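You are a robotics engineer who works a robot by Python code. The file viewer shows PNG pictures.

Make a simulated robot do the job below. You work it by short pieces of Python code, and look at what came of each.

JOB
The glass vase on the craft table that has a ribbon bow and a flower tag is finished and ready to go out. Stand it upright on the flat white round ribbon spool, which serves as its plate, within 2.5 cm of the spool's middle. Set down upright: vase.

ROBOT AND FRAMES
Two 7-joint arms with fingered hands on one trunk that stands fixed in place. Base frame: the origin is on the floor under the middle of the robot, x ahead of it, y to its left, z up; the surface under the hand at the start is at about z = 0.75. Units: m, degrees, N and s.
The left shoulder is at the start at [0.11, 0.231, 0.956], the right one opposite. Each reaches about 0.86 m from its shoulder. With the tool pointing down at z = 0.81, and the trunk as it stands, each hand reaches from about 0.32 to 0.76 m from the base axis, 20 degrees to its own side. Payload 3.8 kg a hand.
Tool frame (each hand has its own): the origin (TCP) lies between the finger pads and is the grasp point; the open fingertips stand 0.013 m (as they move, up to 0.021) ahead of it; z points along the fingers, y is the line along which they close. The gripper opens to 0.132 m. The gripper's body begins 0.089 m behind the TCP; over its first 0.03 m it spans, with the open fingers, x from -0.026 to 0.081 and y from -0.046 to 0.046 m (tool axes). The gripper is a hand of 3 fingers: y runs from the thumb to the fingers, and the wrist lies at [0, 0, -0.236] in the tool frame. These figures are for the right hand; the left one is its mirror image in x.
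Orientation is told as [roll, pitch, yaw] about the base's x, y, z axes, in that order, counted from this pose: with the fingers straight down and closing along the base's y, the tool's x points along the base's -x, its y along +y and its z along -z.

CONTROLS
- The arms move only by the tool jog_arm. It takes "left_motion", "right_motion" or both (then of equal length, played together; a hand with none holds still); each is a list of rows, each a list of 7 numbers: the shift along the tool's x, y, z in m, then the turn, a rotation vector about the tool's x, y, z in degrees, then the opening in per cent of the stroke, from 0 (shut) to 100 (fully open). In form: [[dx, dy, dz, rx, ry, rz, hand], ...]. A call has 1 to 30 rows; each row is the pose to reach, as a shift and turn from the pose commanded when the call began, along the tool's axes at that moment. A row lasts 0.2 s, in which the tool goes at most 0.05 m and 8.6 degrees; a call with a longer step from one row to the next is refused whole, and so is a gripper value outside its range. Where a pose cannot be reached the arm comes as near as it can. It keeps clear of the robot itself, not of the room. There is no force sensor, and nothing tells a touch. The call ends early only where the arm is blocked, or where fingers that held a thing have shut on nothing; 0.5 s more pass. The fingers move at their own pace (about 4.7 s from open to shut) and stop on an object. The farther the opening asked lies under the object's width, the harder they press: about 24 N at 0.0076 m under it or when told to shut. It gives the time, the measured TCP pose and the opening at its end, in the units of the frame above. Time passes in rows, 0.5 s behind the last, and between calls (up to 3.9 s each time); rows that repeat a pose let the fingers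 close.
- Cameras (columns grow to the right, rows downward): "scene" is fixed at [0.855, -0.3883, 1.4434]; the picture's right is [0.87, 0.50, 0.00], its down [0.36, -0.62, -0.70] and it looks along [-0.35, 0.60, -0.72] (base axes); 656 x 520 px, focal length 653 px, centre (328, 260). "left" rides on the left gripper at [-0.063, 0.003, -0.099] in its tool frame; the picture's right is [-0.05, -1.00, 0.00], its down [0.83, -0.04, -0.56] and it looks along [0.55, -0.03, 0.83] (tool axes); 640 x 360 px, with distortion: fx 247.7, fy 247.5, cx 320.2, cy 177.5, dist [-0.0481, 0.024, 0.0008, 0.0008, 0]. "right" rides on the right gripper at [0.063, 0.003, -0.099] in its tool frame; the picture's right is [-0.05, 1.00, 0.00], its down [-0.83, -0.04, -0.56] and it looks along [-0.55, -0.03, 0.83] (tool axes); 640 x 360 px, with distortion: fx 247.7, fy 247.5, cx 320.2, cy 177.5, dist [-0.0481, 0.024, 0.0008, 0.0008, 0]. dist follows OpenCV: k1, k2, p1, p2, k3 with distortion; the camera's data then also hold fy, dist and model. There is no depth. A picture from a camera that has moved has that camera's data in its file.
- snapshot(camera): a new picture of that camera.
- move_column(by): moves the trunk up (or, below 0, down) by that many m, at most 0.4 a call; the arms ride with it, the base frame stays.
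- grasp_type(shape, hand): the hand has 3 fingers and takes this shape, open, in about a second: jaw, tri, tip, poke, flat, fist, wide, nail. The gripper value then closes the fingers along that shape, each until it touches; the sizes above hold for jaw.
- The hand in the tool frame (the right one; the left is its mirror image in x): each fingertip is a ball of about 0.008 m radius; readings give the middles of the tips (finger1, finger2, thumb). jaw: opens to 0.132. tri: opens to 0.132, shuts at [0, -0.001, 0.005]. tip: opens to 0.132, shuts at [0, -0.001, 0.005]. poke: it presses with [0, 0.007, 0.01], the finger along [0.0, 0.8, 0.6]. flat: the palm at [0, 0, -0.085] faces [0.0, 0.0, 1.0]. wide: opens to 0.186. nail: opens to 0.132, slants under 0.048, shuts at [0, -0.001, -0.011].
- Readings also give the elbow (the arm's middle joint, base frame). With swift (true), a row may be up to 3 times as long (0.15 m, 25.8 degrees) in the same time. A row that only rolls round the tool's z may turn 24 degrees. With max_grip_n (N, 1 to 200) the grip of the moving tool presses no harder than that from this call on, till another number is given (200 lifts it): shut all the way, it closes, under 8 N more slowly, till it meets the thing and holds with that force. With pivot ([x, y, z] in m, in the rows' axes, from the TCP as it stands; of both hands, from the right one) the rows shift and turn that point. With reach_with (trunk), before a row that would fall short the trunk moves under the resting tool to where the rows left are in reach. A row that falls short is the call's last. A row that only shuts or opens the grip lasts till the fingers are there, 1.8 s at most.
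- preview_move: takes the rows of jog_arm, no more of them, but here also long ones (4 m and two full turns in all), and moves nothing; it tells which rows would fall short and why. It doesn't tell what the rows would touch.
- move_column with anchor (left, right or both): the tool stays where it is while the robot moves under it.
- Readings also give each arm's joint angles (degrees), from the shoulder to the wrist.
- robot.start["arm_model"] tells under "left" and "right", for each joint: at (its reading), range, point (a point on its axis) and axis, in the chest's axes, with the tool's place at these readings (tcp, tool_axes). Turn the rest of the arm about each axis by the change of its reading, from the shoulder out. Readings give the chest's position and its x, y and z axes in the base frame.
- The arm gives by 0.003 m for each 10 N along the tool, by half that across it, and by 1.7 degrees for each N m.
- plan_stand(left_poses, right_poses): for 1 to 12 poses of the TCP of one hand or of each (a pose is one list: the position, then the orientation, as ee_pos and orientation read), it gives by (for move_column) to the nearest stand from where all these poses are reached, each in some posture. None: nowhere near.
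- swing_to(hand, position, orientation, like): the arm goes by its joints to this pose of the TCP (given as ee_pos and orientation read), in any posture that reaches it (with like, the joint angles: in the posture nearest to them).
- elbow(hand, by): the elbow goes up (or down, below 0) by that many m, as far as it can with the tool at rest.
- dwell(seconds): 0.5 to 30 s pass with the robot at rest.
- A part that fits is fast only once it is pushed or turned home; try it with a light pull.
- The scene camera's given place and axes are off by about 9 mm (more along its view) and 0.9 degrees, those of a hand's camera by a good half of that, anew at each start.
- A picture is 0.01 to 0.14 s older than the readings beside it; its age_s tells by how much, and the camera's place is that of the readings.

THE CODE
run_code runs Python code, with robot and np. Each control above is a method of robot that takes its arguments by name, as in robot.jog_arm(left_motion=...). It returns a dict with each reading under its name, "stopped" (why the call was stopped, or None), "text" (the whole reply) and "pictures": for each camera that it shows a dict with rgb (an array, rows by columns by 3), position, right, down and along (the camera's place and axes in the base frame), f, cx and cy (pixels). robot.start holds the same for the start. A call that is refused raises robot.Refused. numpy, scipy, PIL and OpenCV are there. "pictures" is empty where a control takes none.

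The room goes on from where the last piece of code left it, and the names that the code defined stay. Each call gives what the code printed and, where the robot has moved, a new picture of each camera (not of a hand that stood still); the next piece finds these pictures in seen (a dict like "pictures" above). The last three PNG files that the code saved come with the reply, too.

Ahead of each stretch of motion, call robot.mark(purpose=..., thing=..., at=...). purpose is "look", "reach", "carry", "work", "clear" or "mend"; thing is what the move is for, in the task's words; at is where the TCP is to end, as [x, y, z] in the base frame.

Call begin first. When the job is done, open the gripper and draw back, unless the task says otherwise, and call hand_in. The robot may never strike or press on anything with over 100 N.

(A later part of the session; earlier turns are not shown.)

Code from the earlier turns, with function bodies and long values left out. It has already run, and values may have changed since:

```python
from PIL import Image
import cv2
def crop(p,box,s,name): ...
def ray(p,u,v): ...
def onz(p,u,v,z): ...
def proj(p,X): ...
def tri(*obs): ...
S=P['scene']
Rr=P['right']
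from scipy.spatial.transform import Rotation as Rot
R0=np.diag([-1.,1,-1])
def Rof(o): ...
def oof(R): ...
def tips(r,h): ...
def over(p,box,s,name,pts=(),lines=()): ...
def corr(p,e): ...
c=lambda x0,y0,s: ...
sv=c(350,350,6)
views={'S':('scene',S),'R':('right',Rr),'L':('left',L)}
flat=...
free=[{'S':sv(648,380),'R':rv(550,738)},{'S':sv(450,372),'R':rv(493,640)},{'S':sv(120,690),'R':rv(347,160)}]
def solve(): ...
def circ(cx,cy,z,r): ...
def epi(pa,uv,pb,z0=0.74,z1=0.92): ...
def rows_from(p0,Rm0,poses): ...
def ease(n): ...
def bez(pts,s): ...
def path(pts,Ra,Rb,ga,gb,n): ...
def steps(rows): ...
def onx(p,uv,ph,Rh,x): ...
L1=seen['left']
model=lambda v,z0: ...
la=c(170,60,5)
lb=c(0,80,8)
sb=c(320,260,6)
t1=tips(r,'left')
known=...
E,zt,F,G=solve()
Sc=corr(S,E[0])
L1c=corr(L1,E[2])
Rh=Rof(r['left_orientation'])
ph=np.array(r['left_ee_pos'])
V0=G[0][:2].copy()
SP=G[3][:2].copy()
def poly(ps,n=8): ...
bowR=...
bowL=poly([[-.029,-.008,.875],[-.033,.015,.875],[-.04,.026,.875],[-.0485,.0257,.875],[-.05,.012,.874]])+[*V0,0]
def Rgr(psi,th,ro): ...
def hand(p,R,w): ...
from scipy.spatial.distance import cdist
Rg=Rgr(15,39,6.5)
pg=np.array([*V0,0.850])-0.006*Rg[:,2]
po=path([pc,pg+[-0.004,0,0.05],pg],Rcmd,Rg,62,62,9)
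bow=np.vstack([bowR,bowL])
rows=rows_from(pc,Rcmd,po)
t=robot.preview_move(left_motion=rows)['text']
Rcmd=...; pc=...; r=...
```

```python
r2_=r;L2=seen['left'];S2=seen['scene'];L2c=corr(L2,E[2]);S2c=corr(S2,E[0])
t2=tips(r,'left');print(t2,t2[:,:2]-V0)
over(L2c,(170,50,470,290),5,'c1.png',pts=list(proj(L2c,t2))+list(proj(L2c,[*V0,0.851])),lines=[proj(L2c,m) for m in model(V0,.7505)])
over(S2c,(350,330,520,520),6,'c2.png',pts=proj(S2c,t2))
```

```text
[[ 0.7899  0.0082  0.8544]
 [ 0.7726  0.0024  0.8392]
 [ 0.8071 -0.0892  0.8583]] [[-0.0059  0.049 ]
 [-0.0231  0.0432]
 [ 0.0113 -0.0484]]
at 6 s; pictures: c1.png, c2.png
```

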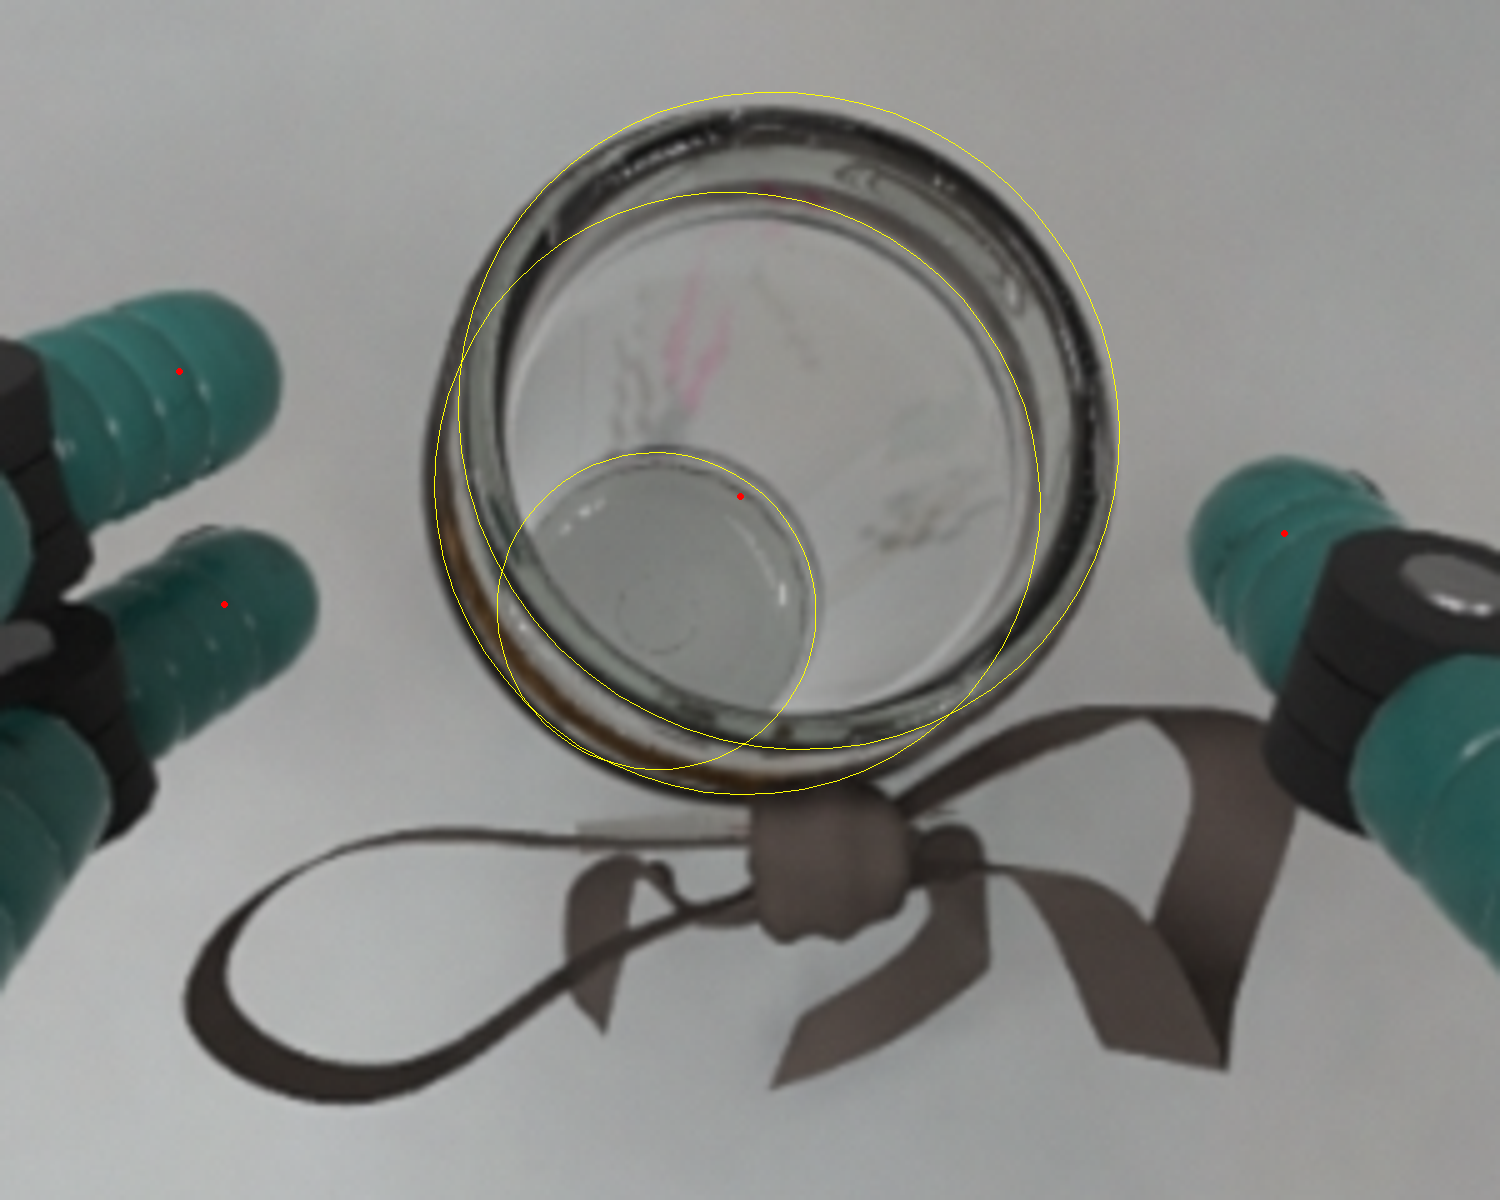

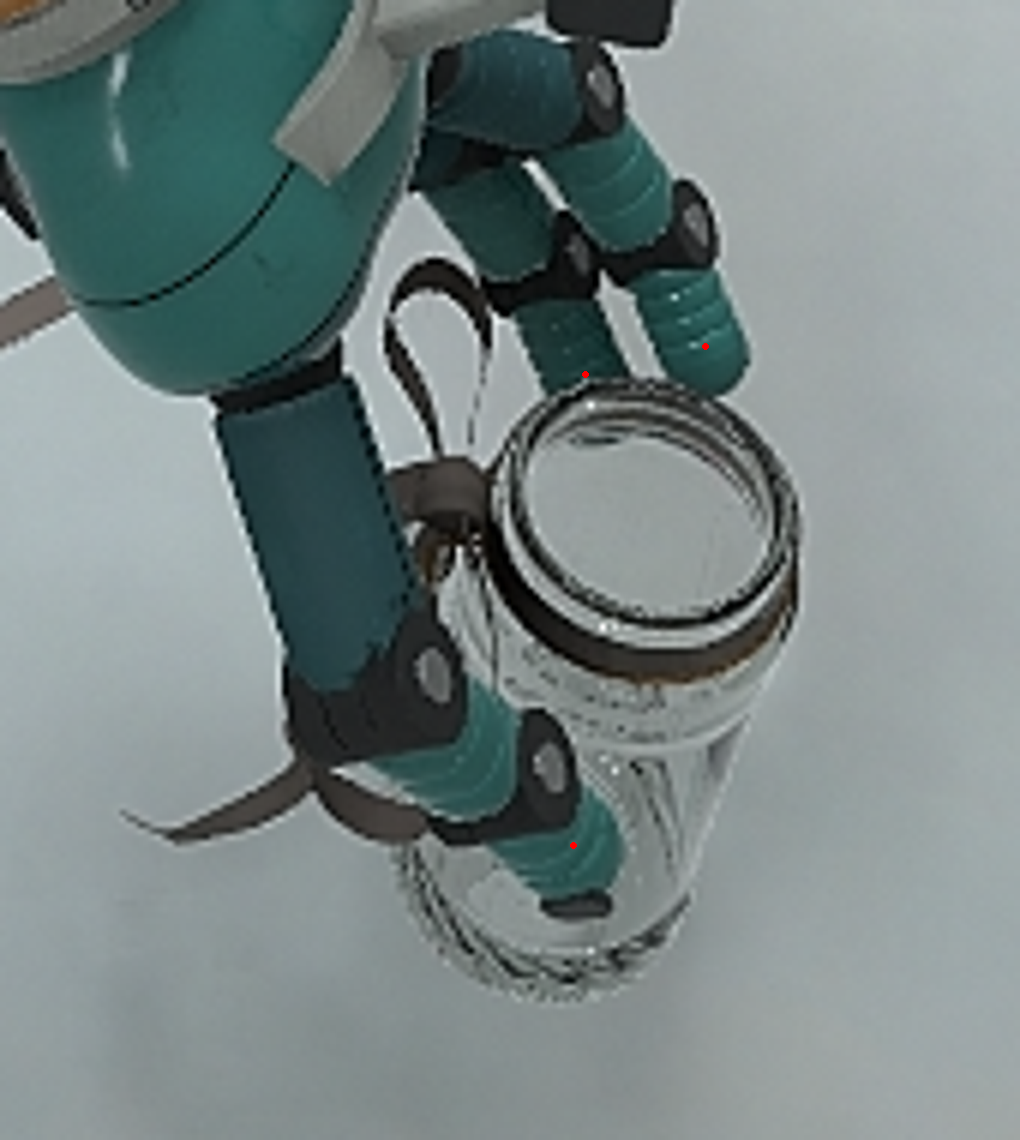

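```python
pg=pc+np.array([0.001,0.0003,-0.002])
robot.mark(purpose='reach',thing='glass vase with ribbon bow and flower tag',at=[float(x) for x in pg])
r=robot.jog_arm(left_motion=rows_from(pc,Rcmd,[(pg,Rg,56),(pg,Rg,0)]),max_grip_n=15);print(r['text'])
pc=pg.copy();print(tips(r,'left'))
```

```text
time: 8.4
left_ee_pos: [0.792, -0.0416, 0.8533]
left_orientation: [-8.3, -38.7, 20.1]
left_opening: 0.0476
left_shape: jaw
left_fingertips: [[-0.0114, 0.031, 0.0043], [0.0121, 0.0327, 0.0057], [-0.0005, -0.0327, 0.0037]]
left_joint angles: [142.2, 17.4, -96.8, 33.5, -97.5, 67.6, -21.6]
left_elbow: [0.4127, 0.1312, 1.0163]
right_ee_pos: [0.4309, -0.084, 1.0571]
right_orientation: [0.0, 0.1, 0.1]
right_opening: 0.1321
right_shape: jaw
right_fingertips: [[0.0124, 0.074, 0.0048], [-0.0119, 0.0743, 0.0049], [0.0005, -0.0748, 0.0035]]
right_joint angles: [161.4, 57.2, -72.4, 87.8, 127.6, -115.1, -13.4]
right_elbow: [0.3483, -0.336, 1.1469]
left joints allow a turn about the tool's z of: [150.0, -190.0]
trunk travel left (down, up): [-0.233, 0.248]
chest position: [0.0664, 0.0009, 0.941]
chest axes: [[0.8068, 0.0, -0.5908], [0.0, 1.0, 0.0], [0.5908, 0.0, 0.8068]]
[[ 0.7952 -0.0084  0.8536]
 [ 0.7784 -0.013   0.8376]
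 [ 0.803  -0.0726  0.8544]]
at 8 s; pictures: scene, left
```

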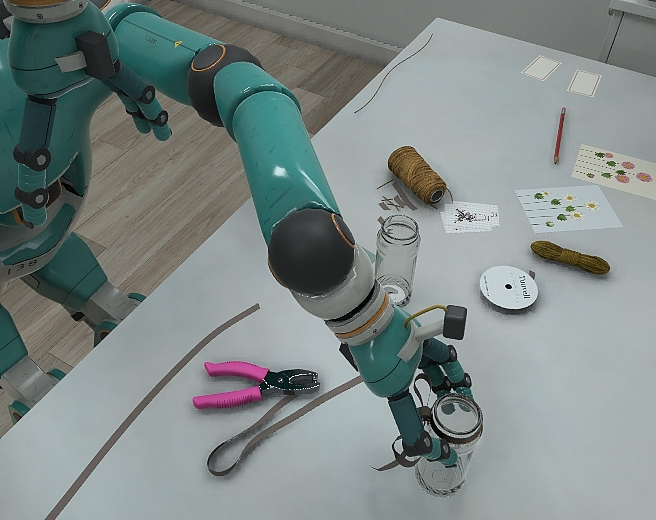

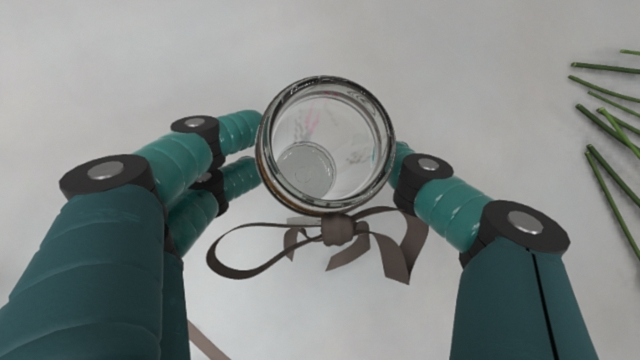

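```python
r3_=r;L3=seen['left'];S3=seen['scene']
pl_=pc+np.array([-0.004,0.012,0.042])
rows=rows_from(pc,Rcmd,path([pc,pc+[0,0,0.028],pl_],Rg,Rg,0,0,6))
t=robot.preview_move(left_motion=rows)['text'];print(t)
place=pc+np.array([*(SP-V0),0.016])
if t.startswith('every'):
    robot.mark(purpose='carry',thing='glass vase with ribbon bow and flower tag',at=[float(x) for x in place])
    r=robot.jog_arm(left_motion=rows);print(r['text']);pc=pl_.copy()
```

```text
every row is in reach
left fingertips at the last pose, as now bent (base frame): [[0.792, 0.004, 0.896], [0.774, -0.001, 0.881], [0.799, -0.061, 0.896]]
time: 9.9
left_ee_pos: [0.7858, -0.03, 0.8962]
left_orientation: [-8.6, -38.7, 20.4]
left_opening: 0.0475
left_shape: jaw
left_fingertips: [[-0.0114, 0.031, 0.0043], [0.0121, 0.0327, 0.0057], [-0.0005, -0.0327, 0.0037]]
left_joint angles: [145.7, 20.5, -95.6, 35.8, -96.2, 70.7, -23.1]
left_elbow: [0.4108, 0.1413, 1.0435]
right_ee_pos: [0.4311, -0.0839, 1.057]
right_orientation: [0.0, 0.1, 0.1]
right_opening: 0.1321
right_shape: jaw
right_fingertips: [[0.0124, 0.074, 0.0048], [-0.0119, 0.0743, 0.0049], [0.0005, -0.0748, 0.0035]]
right_joint angles: [161.4, 57.2, -72.4, 87.8, 127.6, -115.1, -13.4]
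right_elbow: [0.3483, -0.336, 1.1469]
left joints allow a turn about the tool's z of: [150.0, -190.0]
trunk travel left (down, up): [-0.233, 0.248]
chest position: [0.0665, 0.001, 0.941]
chest axes: [[0.8068, -0.0001, -0.5909], [0.0, 1.0, -0.0001], [0.5909, 0.0, 0.8068]]
at 10 s; pictures: scene, left
```

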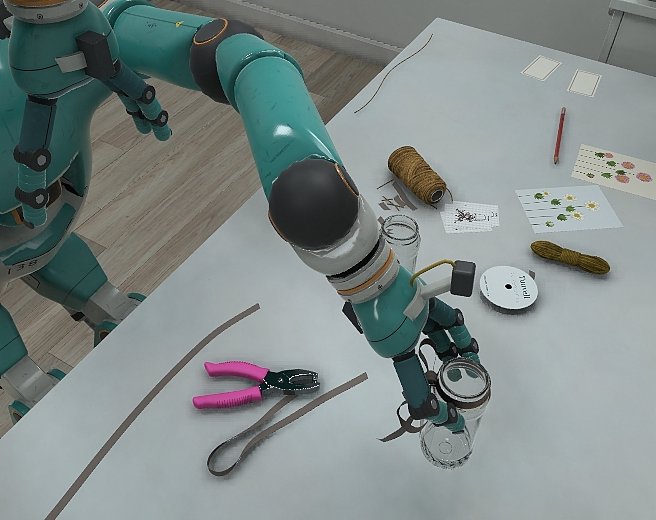

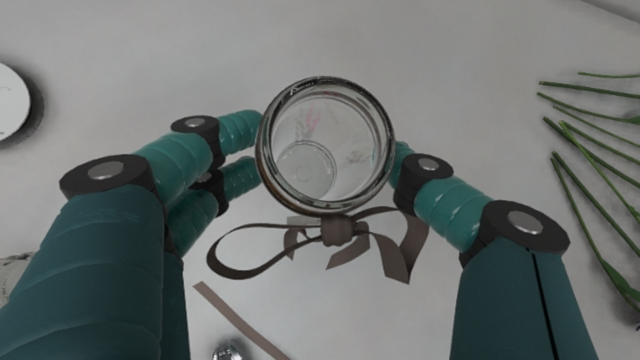

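```python
r4_=r;L4=seen['left']
hov=place+np.array([0,0,0.017])
po=path([pc,pc+[-0.005,0.08,0.015],hov+[0.003,-0.03,0.035],hov],Rg,Rg,0,0,15)
rows=rows_from(pc,Rcmd,po);print(steps(rows))
t=robot.preview_move(left_motion=rows)['text'];print(t)
if t.startswith('every'):
    robot.mark(purpose='carry',thing='glass vase with ribbon bow and flower tag',at=[float(x) for x in place])
    r=robot.jog_arm(left_motion=rows);print(r['text']);pc=hov.copy();print(pc)
    r5_=r
```

```text
(np.float64(0.03326371738197662), np.float64(2.2718371311119617e-15))
every row is in reach
left fingertips at the last pose, as now bent (base frame): [[0.769, 0.279, 0.886], [0.751, 0.274, 0.871], [0.776, 0.214, 0.887]]
time: 13.4
left_ee_pos: [0.7647, 0.2458, 0.8861]
left_orientation: [-8.5, -38.7, 20.3]
left_opening: 0.0475
left_shape: jaw
left_fingertips: [[-0.0114, 0.031, 0.0043], [0.0121, 0.0327, 0.0057], [-0.0005, -0.0327, 0.0037]]
left_joint angles: [145.1, 67.0, -100.8, 78.9, -98.6, 62.4, -25.1]
left_elbow: [0.3692, 0.395, 1.0644]
right_ee_pos: [0.4311, -0.0839, 1.057]
right_orientation: [0.0, 0.1, 0.1]
right_opening: 0.1321
right_shape: jaw
right_fingertips: [[0.0124, 0.074, 0.0048], [-0.0119, 0.0743, 0.0049], [0.0005, -0.0748, 0.0035]]
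right_joint angles: [161.5, 57.2, -72.4, 87.7, 127.6, -115.2, -13.3]
right_elbow: [0.346, -0.334, 1.1478]
left joints allow a turn about the tool's z of: [140.0, -200.0]
trunk travel left (down, up): [-0.233, 0.248]
chest position: [0.0673, 0.0004, 0.9399]
chest axes: [[0.8064, 0.0, -0.5914], [0.0, 1.0, 0.0], [0.5914, 0.0001, 0.8064]]
[0.7653 0.2458 0.8856]
at 13 s; pictures: scene, left
```

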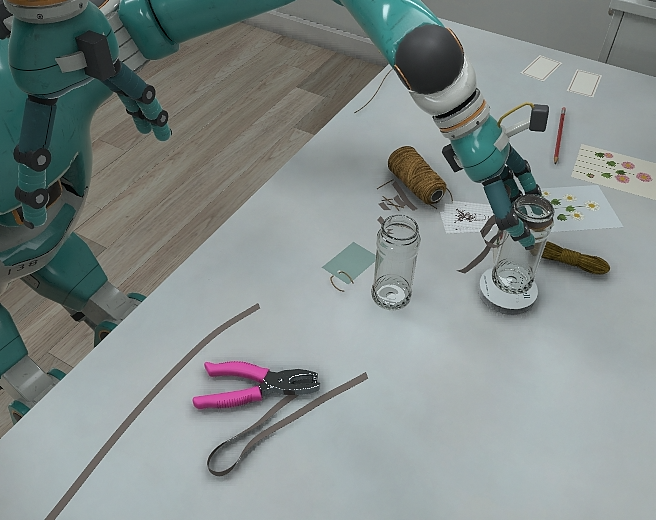

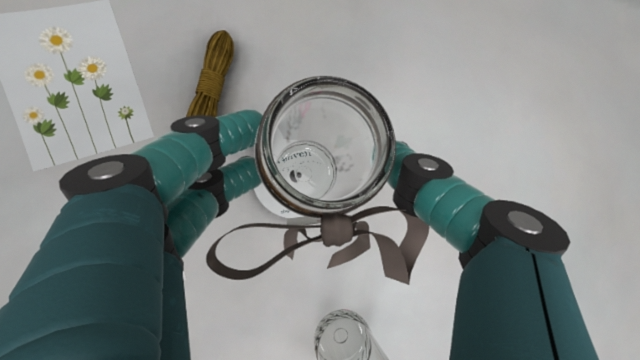

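```python
L5=seen['left'];S5=seen['scene'];L5c=corr(L5,E[2]);S5c=corr(S5,E[0])
model=lambda v,z0:[circ(*v,z0+0.003,0.0262),circ(*v,z0+0.13,0.0222)]
def held(r,X):
    Ra=Rof(r3_['left_orientation']);Rb=Rof(r['left_orientation'])
    return (X-np.array(r3_['left_ee_pos']))@Ra@Rb.T+np.array(r['left_ee_pos'])
ms=[held(r,m) for m in model(V0,.7505)];print(held(r,np.array([*V0,.7505])),SP)
sp=[circ(*SP,0.7665,0.039),circ(*SP,0.7507,0.039)]
over(S5c,(440,180,580,330),7,'c1.png',lines=[proj(S5c,m) for m in ms+sp])
over(L5c,(220,60,420,260),6,'c2.png',pts=proj(L5c,[*SP,.7665]),lines=[proj(L5c,m) for m in ms+sp[:1]])
L1c=corr(L1,E[2]);q=dict(L1c);q['rgb']=(255*(L1['rgb']/255.)**0.5).astype(np.uint8)
over(q,(10,90,120,180),10,'c3.png',lines=[proj(L1c,m) for m in sp])
```

```text
[0.7686 0.2463 0.7833] [0.7681 0.246 ]
at 13 s; pictures: c1.png, c2.png, c3.png
```

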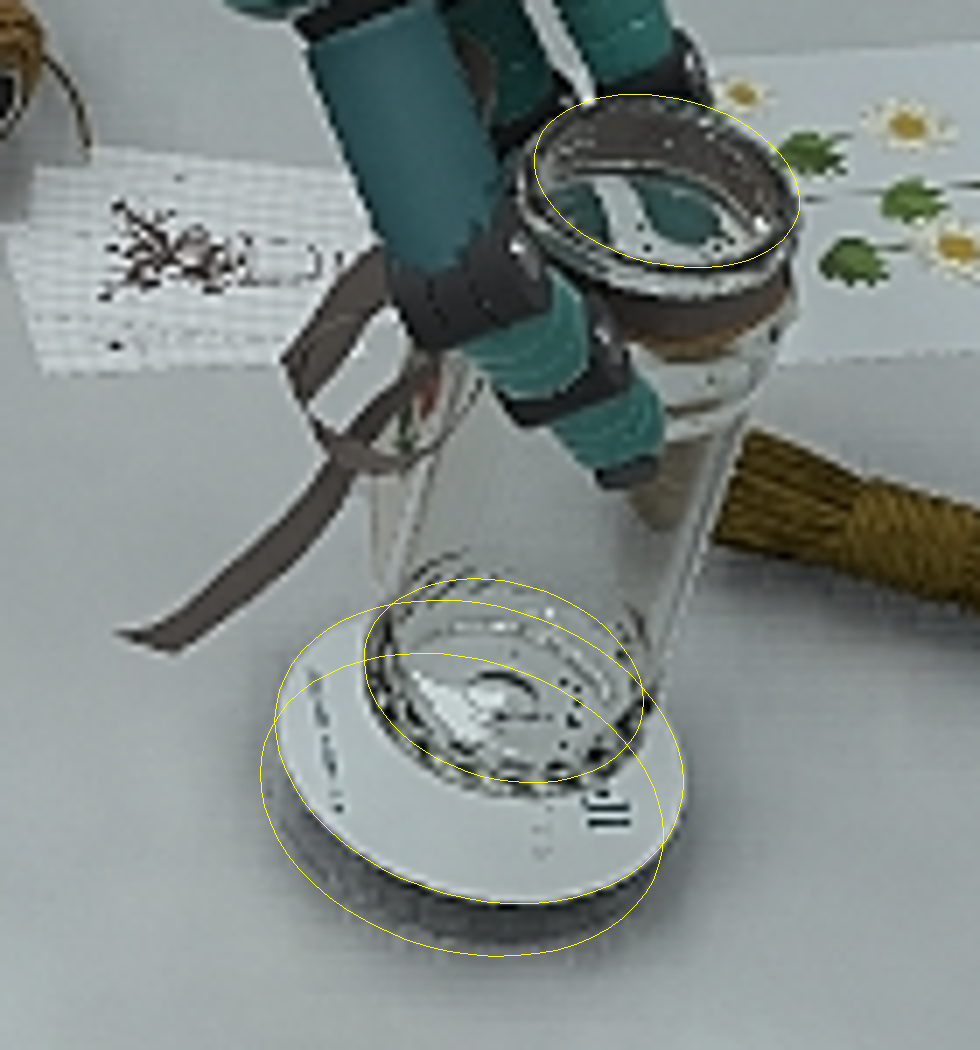

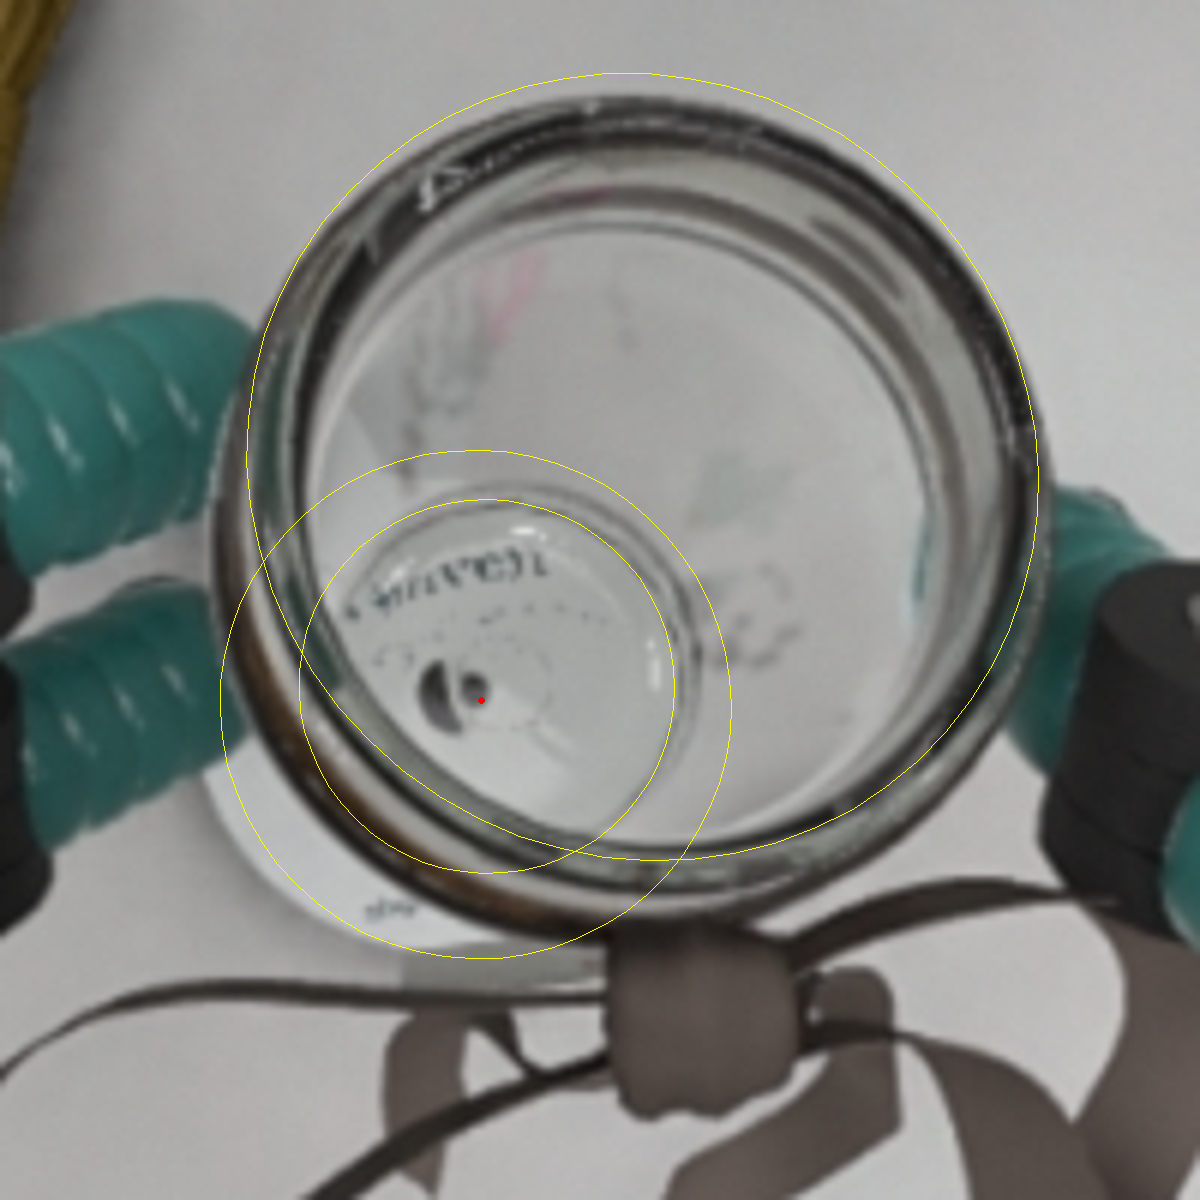

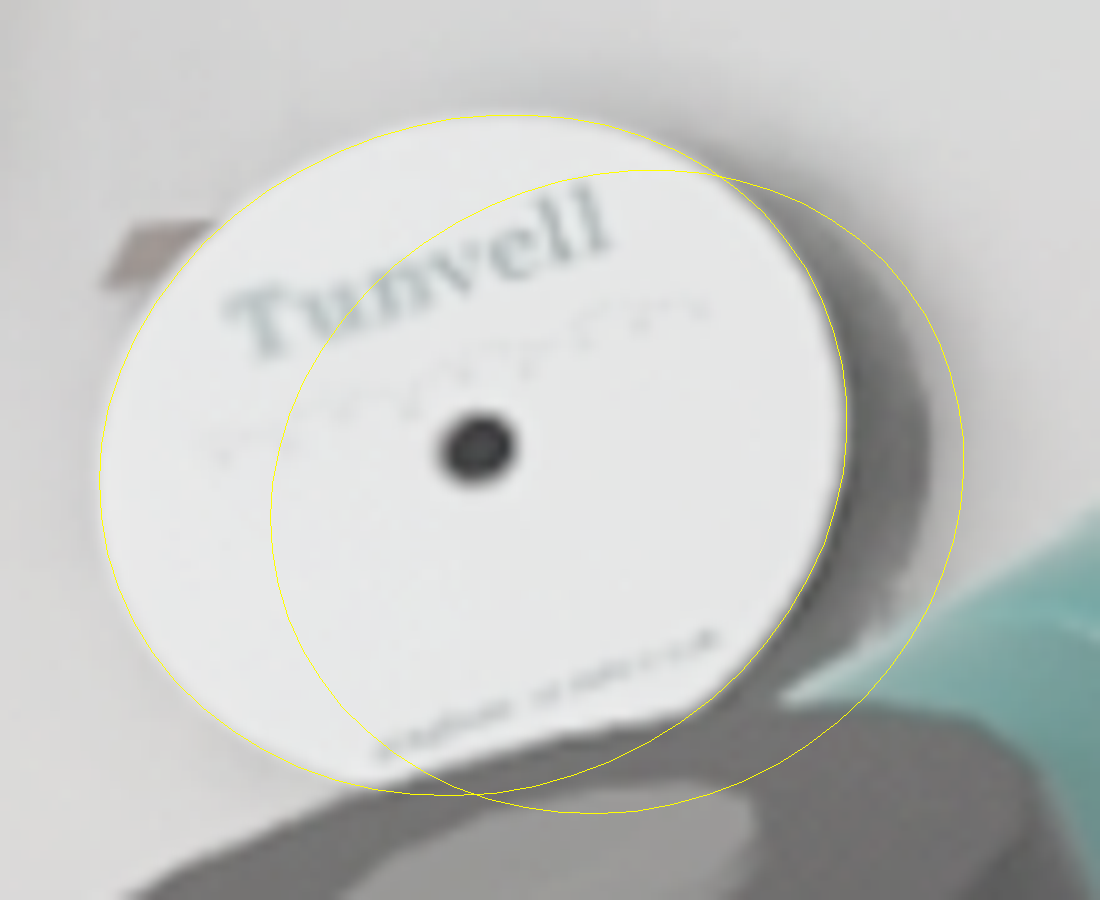

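```python
def blob(p,u,v,rad=7):
    im=p['rgb'].astype(float);y0,x0=int(v-rad),int(u-rad);w=im[y0:y0+2*rad+1,x0:x0+2*rad+1];m=np.clip(w[...,0]-w[...,2]-35,0,None)*(w[...,0]>w[...,1])
    yy,xx=np.mgrid[:m.shape[0],:m.shape[1]];return (x0+.5+(m*xx).sum()/m.sum(),y0+.5+(m*yy).sum()/m.sum())
views['L5']=('left',L5)
for i,uv in [(11,(56,40)),(12,(39,74)),(13,(92,68))]:
    flat[i]['L5']=blob(L5,*uv);print(flat[i]['L5'],proj(L5c,[*F[i],zt]))
E,zt,F,G=solve();print(E,zt,G)
Sc=corr(S,E[0]);L5c=corr(L5,E[2]);L1c=corr(L1,E[2]);L4c=corr(L4,E[2])
lc=c(220,60,6)
for z in (0.760,0.762,0.764,0.766):
    a=onz(Sc,350+792/5,190+483/5,z);b=onz(L1c,*lb(461,439),z)
    e=[np.linalg.norm(onz(L5c,*lc(*q),z)[:2]-a[:2]) for q in [(203,772),(250,862),(320,922),(395,950)]]
    print(z,a,b,np.array(e))
ld=c(10,90,10)
top=onz(L1c,*ld(847,425),0.763);print('edge',top,[ (z,onz(L1c,*ld(931,452),z)) for z in (0.750,0.752)])
```

```text
(np.float64(56.319986675549636), np.float64(40.42711525649567)) [[57.9593 41.3046]]
(np.float64(39.46201579541181), np.float64(75.00169236555095)) [[40.6858 75.7923]]
(np.float64(92.39882753403933), np.float64(68.34682299546142)) [[93.812  69.0881]]
rms 0.5229248124530238 max 1.6458039876301962
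[[-0.0075  0.0036  0.014  -0.0128  0.0033 -0.0197]
 [ 0.0029 -0.0001 -0.0046 -0.0011  0.002  -0.0028]
 [-0.      0.0048  0.0094 -0.002   0.0031  0.0048]] 0.7504139621772097 [[ 0.7958 -0.0407  0.8803]
 [ 0.7672 -0.0528  0.8753]
 [ 0.7288 -0.0792  0.7703]
 [ 0.7683  0.2475  0.7661]]
0.76 [0.7676 0.2532 0.76  ] [0.7691 0.2541 0.76  ] [0.0372 0.0381 0.0391 0.0399]
0.762 [0.7679 0.2513 0.762 ] [0.7688 0.252  0.762 ] [0.0387 0.0391 0.0396 0.0398]
0.764 [0.7681 0.2494 0.764 ] [0.7685 0.2498 0.764 ] [0.0402 0.0402 0.0401 0.0397]
0.766 [0.7683 0.2475 0.766 ] [0.7683 0.2477 0.766 ] [0.0417 0.0413 0.0407 0.0397]
edge [0.7772 0.2114 0.763 ] [(0.75, array([0.7775, 0.2129, 0.75  ])), (0.752, array([0.7772, 0.2111, 0.752 ]))]
at 13 s; pictures: none, as the robot has not moved
```

```python
SP=np.array([0.768,0.2508])
Rp=Rot.from_rotvec([0.5,0.8,0],degrees=True).as_matrix()@Rg
place=np.array([pc[0]-0.0005,pc[1]+0.005,0.8637])
po=path([pc,place+[0,0,0.008],place],Rg,Rp,0,0,7)
robot.mark(purpose='carry',thing='glass vase with ribbon bow and flower tag',at=[float(x) for x in place])
r=robot.jog_arm(left_motion=rows_from(pc,Rcmd,po));print(r['text']);pc=place.copy();Rcmd=Rp.copy();print(pc,oof(Rp))
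r6_=r
```

```text
time: 15.1
left_ee_pos: [0.7637, 0.2501, 0.8675]
left_orientation: [-7.6, -38.2, 19.8]
left_opening: 0.0475
left_shape: jaw
left_fingertips: [[-0.0114, 0.031, 0.0043], [0.0121, 0.0327, 0.0057], [-0.0005, -0.0327, 0.0037]]
left_joint angles: [143.3, 67.3, -101.1, 79.8, -99.7, 61.4, -24.4]
left_elbow: [0.3711, 0.3952, 1.062]
right_ee_pos: [0.4308, -0.0839, 1.0571]
right_orientation: [0.0, 0.1, 0.1]
right_opening: 0.1321
right_shape: jaw
right_fingertips: [[0.0124, 0.074, 0.0048], [-0.0119, 0.0743, 0.0049], [0.0005, -0.0748, 0.0035]]
right_joint angles: [161.5, 57.2, -72.3, 87.7, 127.6, -115.2, -13.3]
right_elbow: [0.346, -0.334, 1.1478]
left joints allow a turn about the tool's z of: [140.0, -200.0]
trunk travel left (down, up): [-0.233, 0.248]
chest position: [0.067, 0.0003, 0.9399]
chest axes: [[0.8066, 0.0, -0.5911], [0.0, 1.0, 0.0], [0.5911, 0.0, 0.8066]]
[0.7648 0.2508 0.8637] [ -7.3925 -38.1209  19.6486]
at 15 s; pictures: scene, left
```

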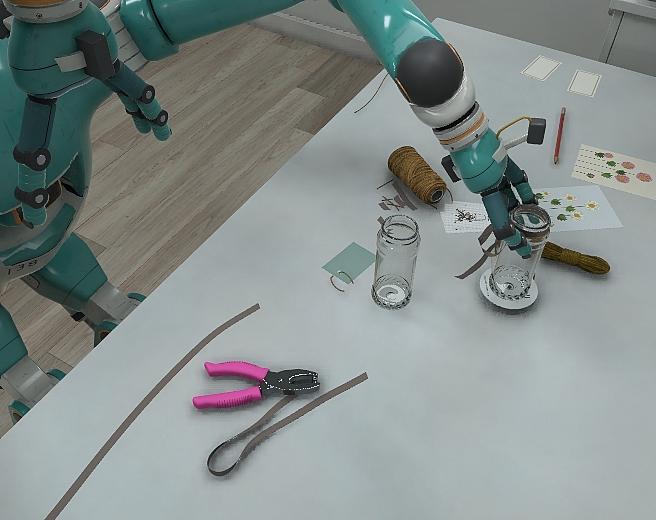

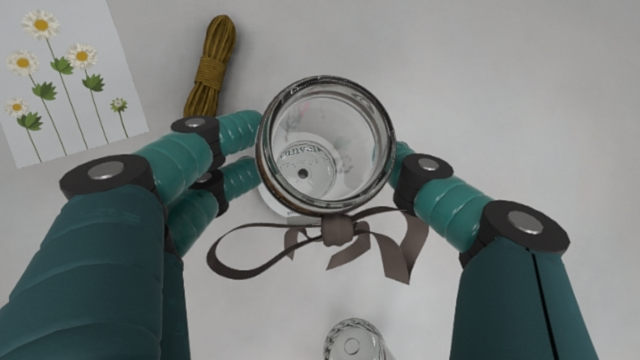

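```python
pe=pc+np.array([-0.0005,-0.0003,0.0025])
away=pe+np.array([-0.11,0.0,0.15])
robot.mark(purpose='clear',thing='glass vase with ribbon bow and flower tag',at=[float(x) for x in away])
r=robot.jog_arm(left_motion=rows_from(pc,Rcmd,[(pe,Rcmd,38),(pe,Rcmd,66)]));print(r['text']);pc=pe.copy()
```

```text
time: 16.3
left_ee_pos: [0.7636, 0.2502, 0.8677]
left_orientation: [-7.3, -38.0, 19.6]
left_opening: 0.0884
left_shape: jaw
left_fingertips: [[-0.0121, 0.053, 0.0056], [0.0119, 0.0521, 0.0054], [-0.0004, -0.0536, 0.0034]]
left_joint angles: [143.4, 67.2, -101.1, 79.7, -99.5, 61.7, -24.6]
left_elbow: [0.3711, 0.3952, 1.062]
right_ee_pos: [0.431, -0.084, 1.0571]
right_orientation: [0.0, 0.1, 0.1]
right_opening: 0.1321
right_shape: jaw
right_fingertips: [[0.0124, 0.074, 0.0048], [-0.0119, 0.0743, 0.0049], [0.0005, -0.0748, 0.0035]]
right_joint angles: [161.5, 57.2, -72.3, 87.7, 127.6, -115.2, -13.3]
right_elbow: [0.346, -0.334, 1.1478]
left joints allow a turn about the tool's z of: [140.0, -200.0]
trunk travel left (down, up): [-0.233, 0.248]
chest position: [0.0671, 0.0003, 0.9399]
chest axes: [[0.8064, 0.0, -0.5913], [0.0, 1.0, 0.0], [0.5913, 0.0, 0.8064]]
at 16 s; pictures: scene, left
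```

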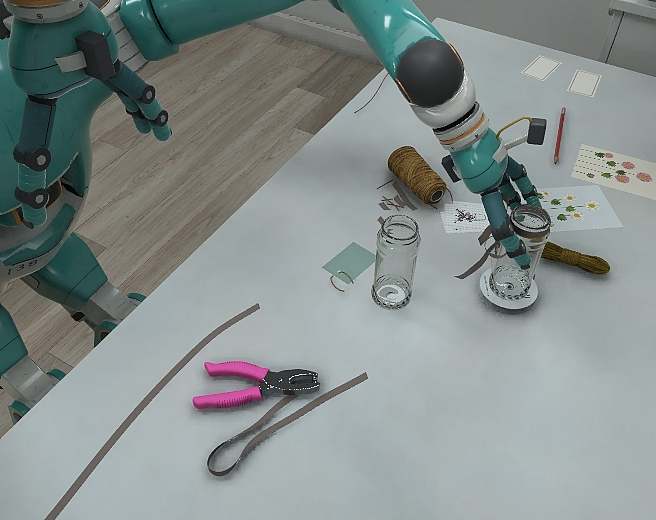

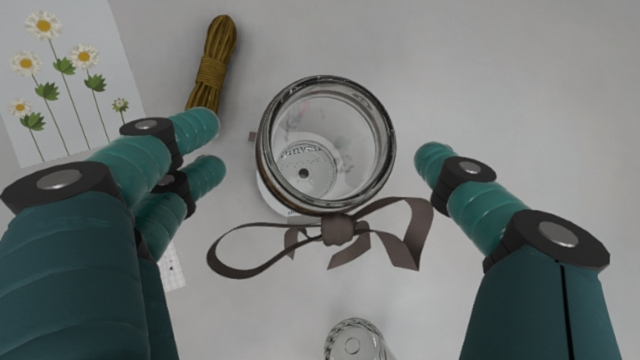

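```python
po=path([pc,pc+[0,0,0.07],pc+[-0.02,0,0.12],away],Rcmd,Rcmd,66,100,11)
rows=rows_from(pc,Rcmd,po);print(steps(rows))
t=robot.preview_move(left_motion=rows)['text'];print(t)
if t.startswith('every'):
    robot.mark(purpose='clear',thing='glass vase with ribbon bow and flower tag',at=[float(x) for x in away])
    r=robot.jog_arm(left_motion=rows);print(r['text']);pc=away.copy()
```

```text
(np.float64(0.02520384573041837), np.float64(2.547092641039821e-15))
every row is in reach
left fingertips at the last pose, as now bent (base frame): [[0.652, 0.304, 1.015], [0.635, 0.298, 1.0], [0.67, 0.2, 1.019]]
time: 18.9
left_ee_pos: [0.6531, 0.2505, 1.0168]
left_orientation: [-7.4, -38.3, 19.7]
left_opening: 0.132
left_shape: jaw
left_fingertips: [[-0.0121, 0.0753, 0.0048], [0.0119, 0.074, 0.0051], [0.0001, -0.0751, 0.0041]]
left_joint angles: [151.5, 77.5, -81.5, 93.8, -96.5, 88.2, -24.9]
left_elbow: [0.3208, 0.4382, 1.0949]
right_ee_pos: [0.431, -0.0841, 1.0571]
right_orientation: [0.0, 0.1, 0.1]
right_opening: 0.1321
right_shape: jaw
right_fingertips: [[0.0124, 0.074, 0.0048], [-0.0119, 0.0743, 0.0049], [0.0005, -0.0748, 0.0035]]
right_joint angles: [161.5, 57.2, -72.3, 87.6, 127.6, -115.2, -13.3]
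right_elbow: [0.346, -0.334, 1.1478]
left joints allow a turn about the tool's z of: [140.0, -190.0]
trunk travel left (down, up): [-0.233, 0.248]
chest position: [0.0672, 0.0003, 0.9398]
chest axes: [[0.8064, 0.0, -0.5914], [0.0, 1.0, 0.0], [0.5914, 0.0, 0.8064]]
at 19 s; pictures: scene, left
```

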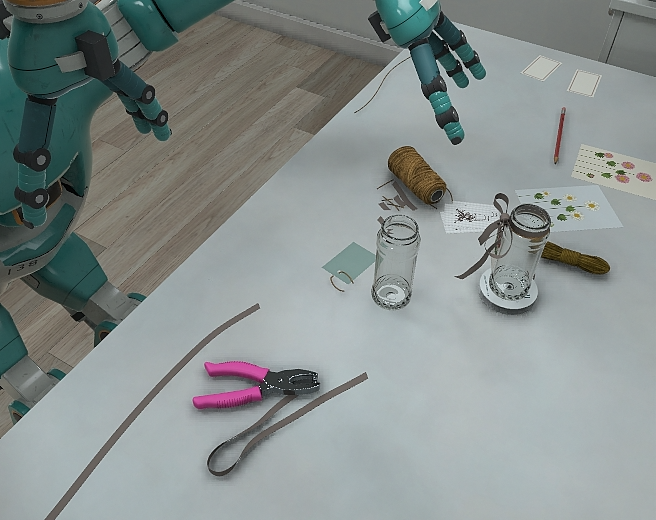

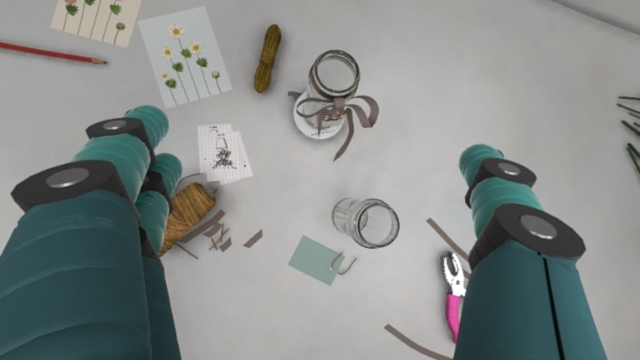

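```python
S7=corr(seen['scene'],E[0]);L7=corr(seen['left'],E[2])
X,e=tri((S7,531,217.5),(L7,336,73));print('mouth',X,e,'offset',np.linalg.norm(X[:2]-SP))
ms=model(SP,0.764)+[circ(*SP,0.763,0.0395)]
over(S7,(440,180,580,330),6,'c1.png',lines=[proj(S7,m) for m in ms])
d=np.abs(cv2.GaussianBlur(seen['scene']['rgb'].astype(float),(0,0),1)-cv2.GaussianBlur(S['rgb'].astype(float),(0,0),1)).max(2)
Image.fromarray(np.clip(d*4,0,255).astype(np.uint8)).save('c2.png')
```

```text
mouth [0.767  0.2512 0.8898] [0.0009, 0.0009] offset 0.0010770329614268853
at 19 s; pictures: c1.png, c2.png
```

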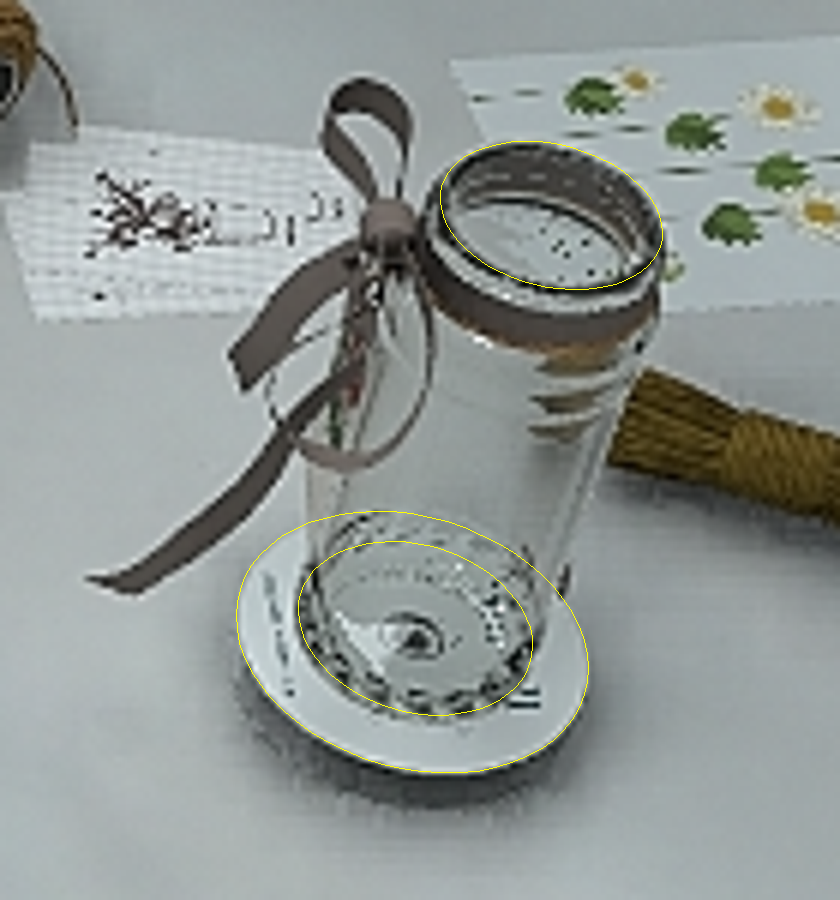

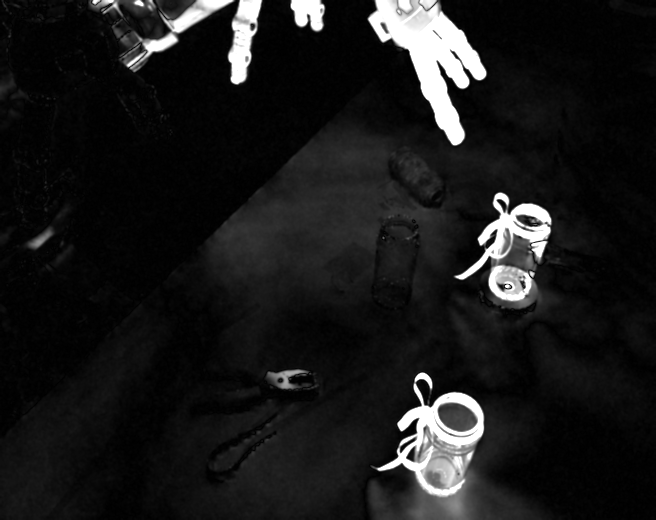

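Request:
hand_in()

```text
Handed in.
```

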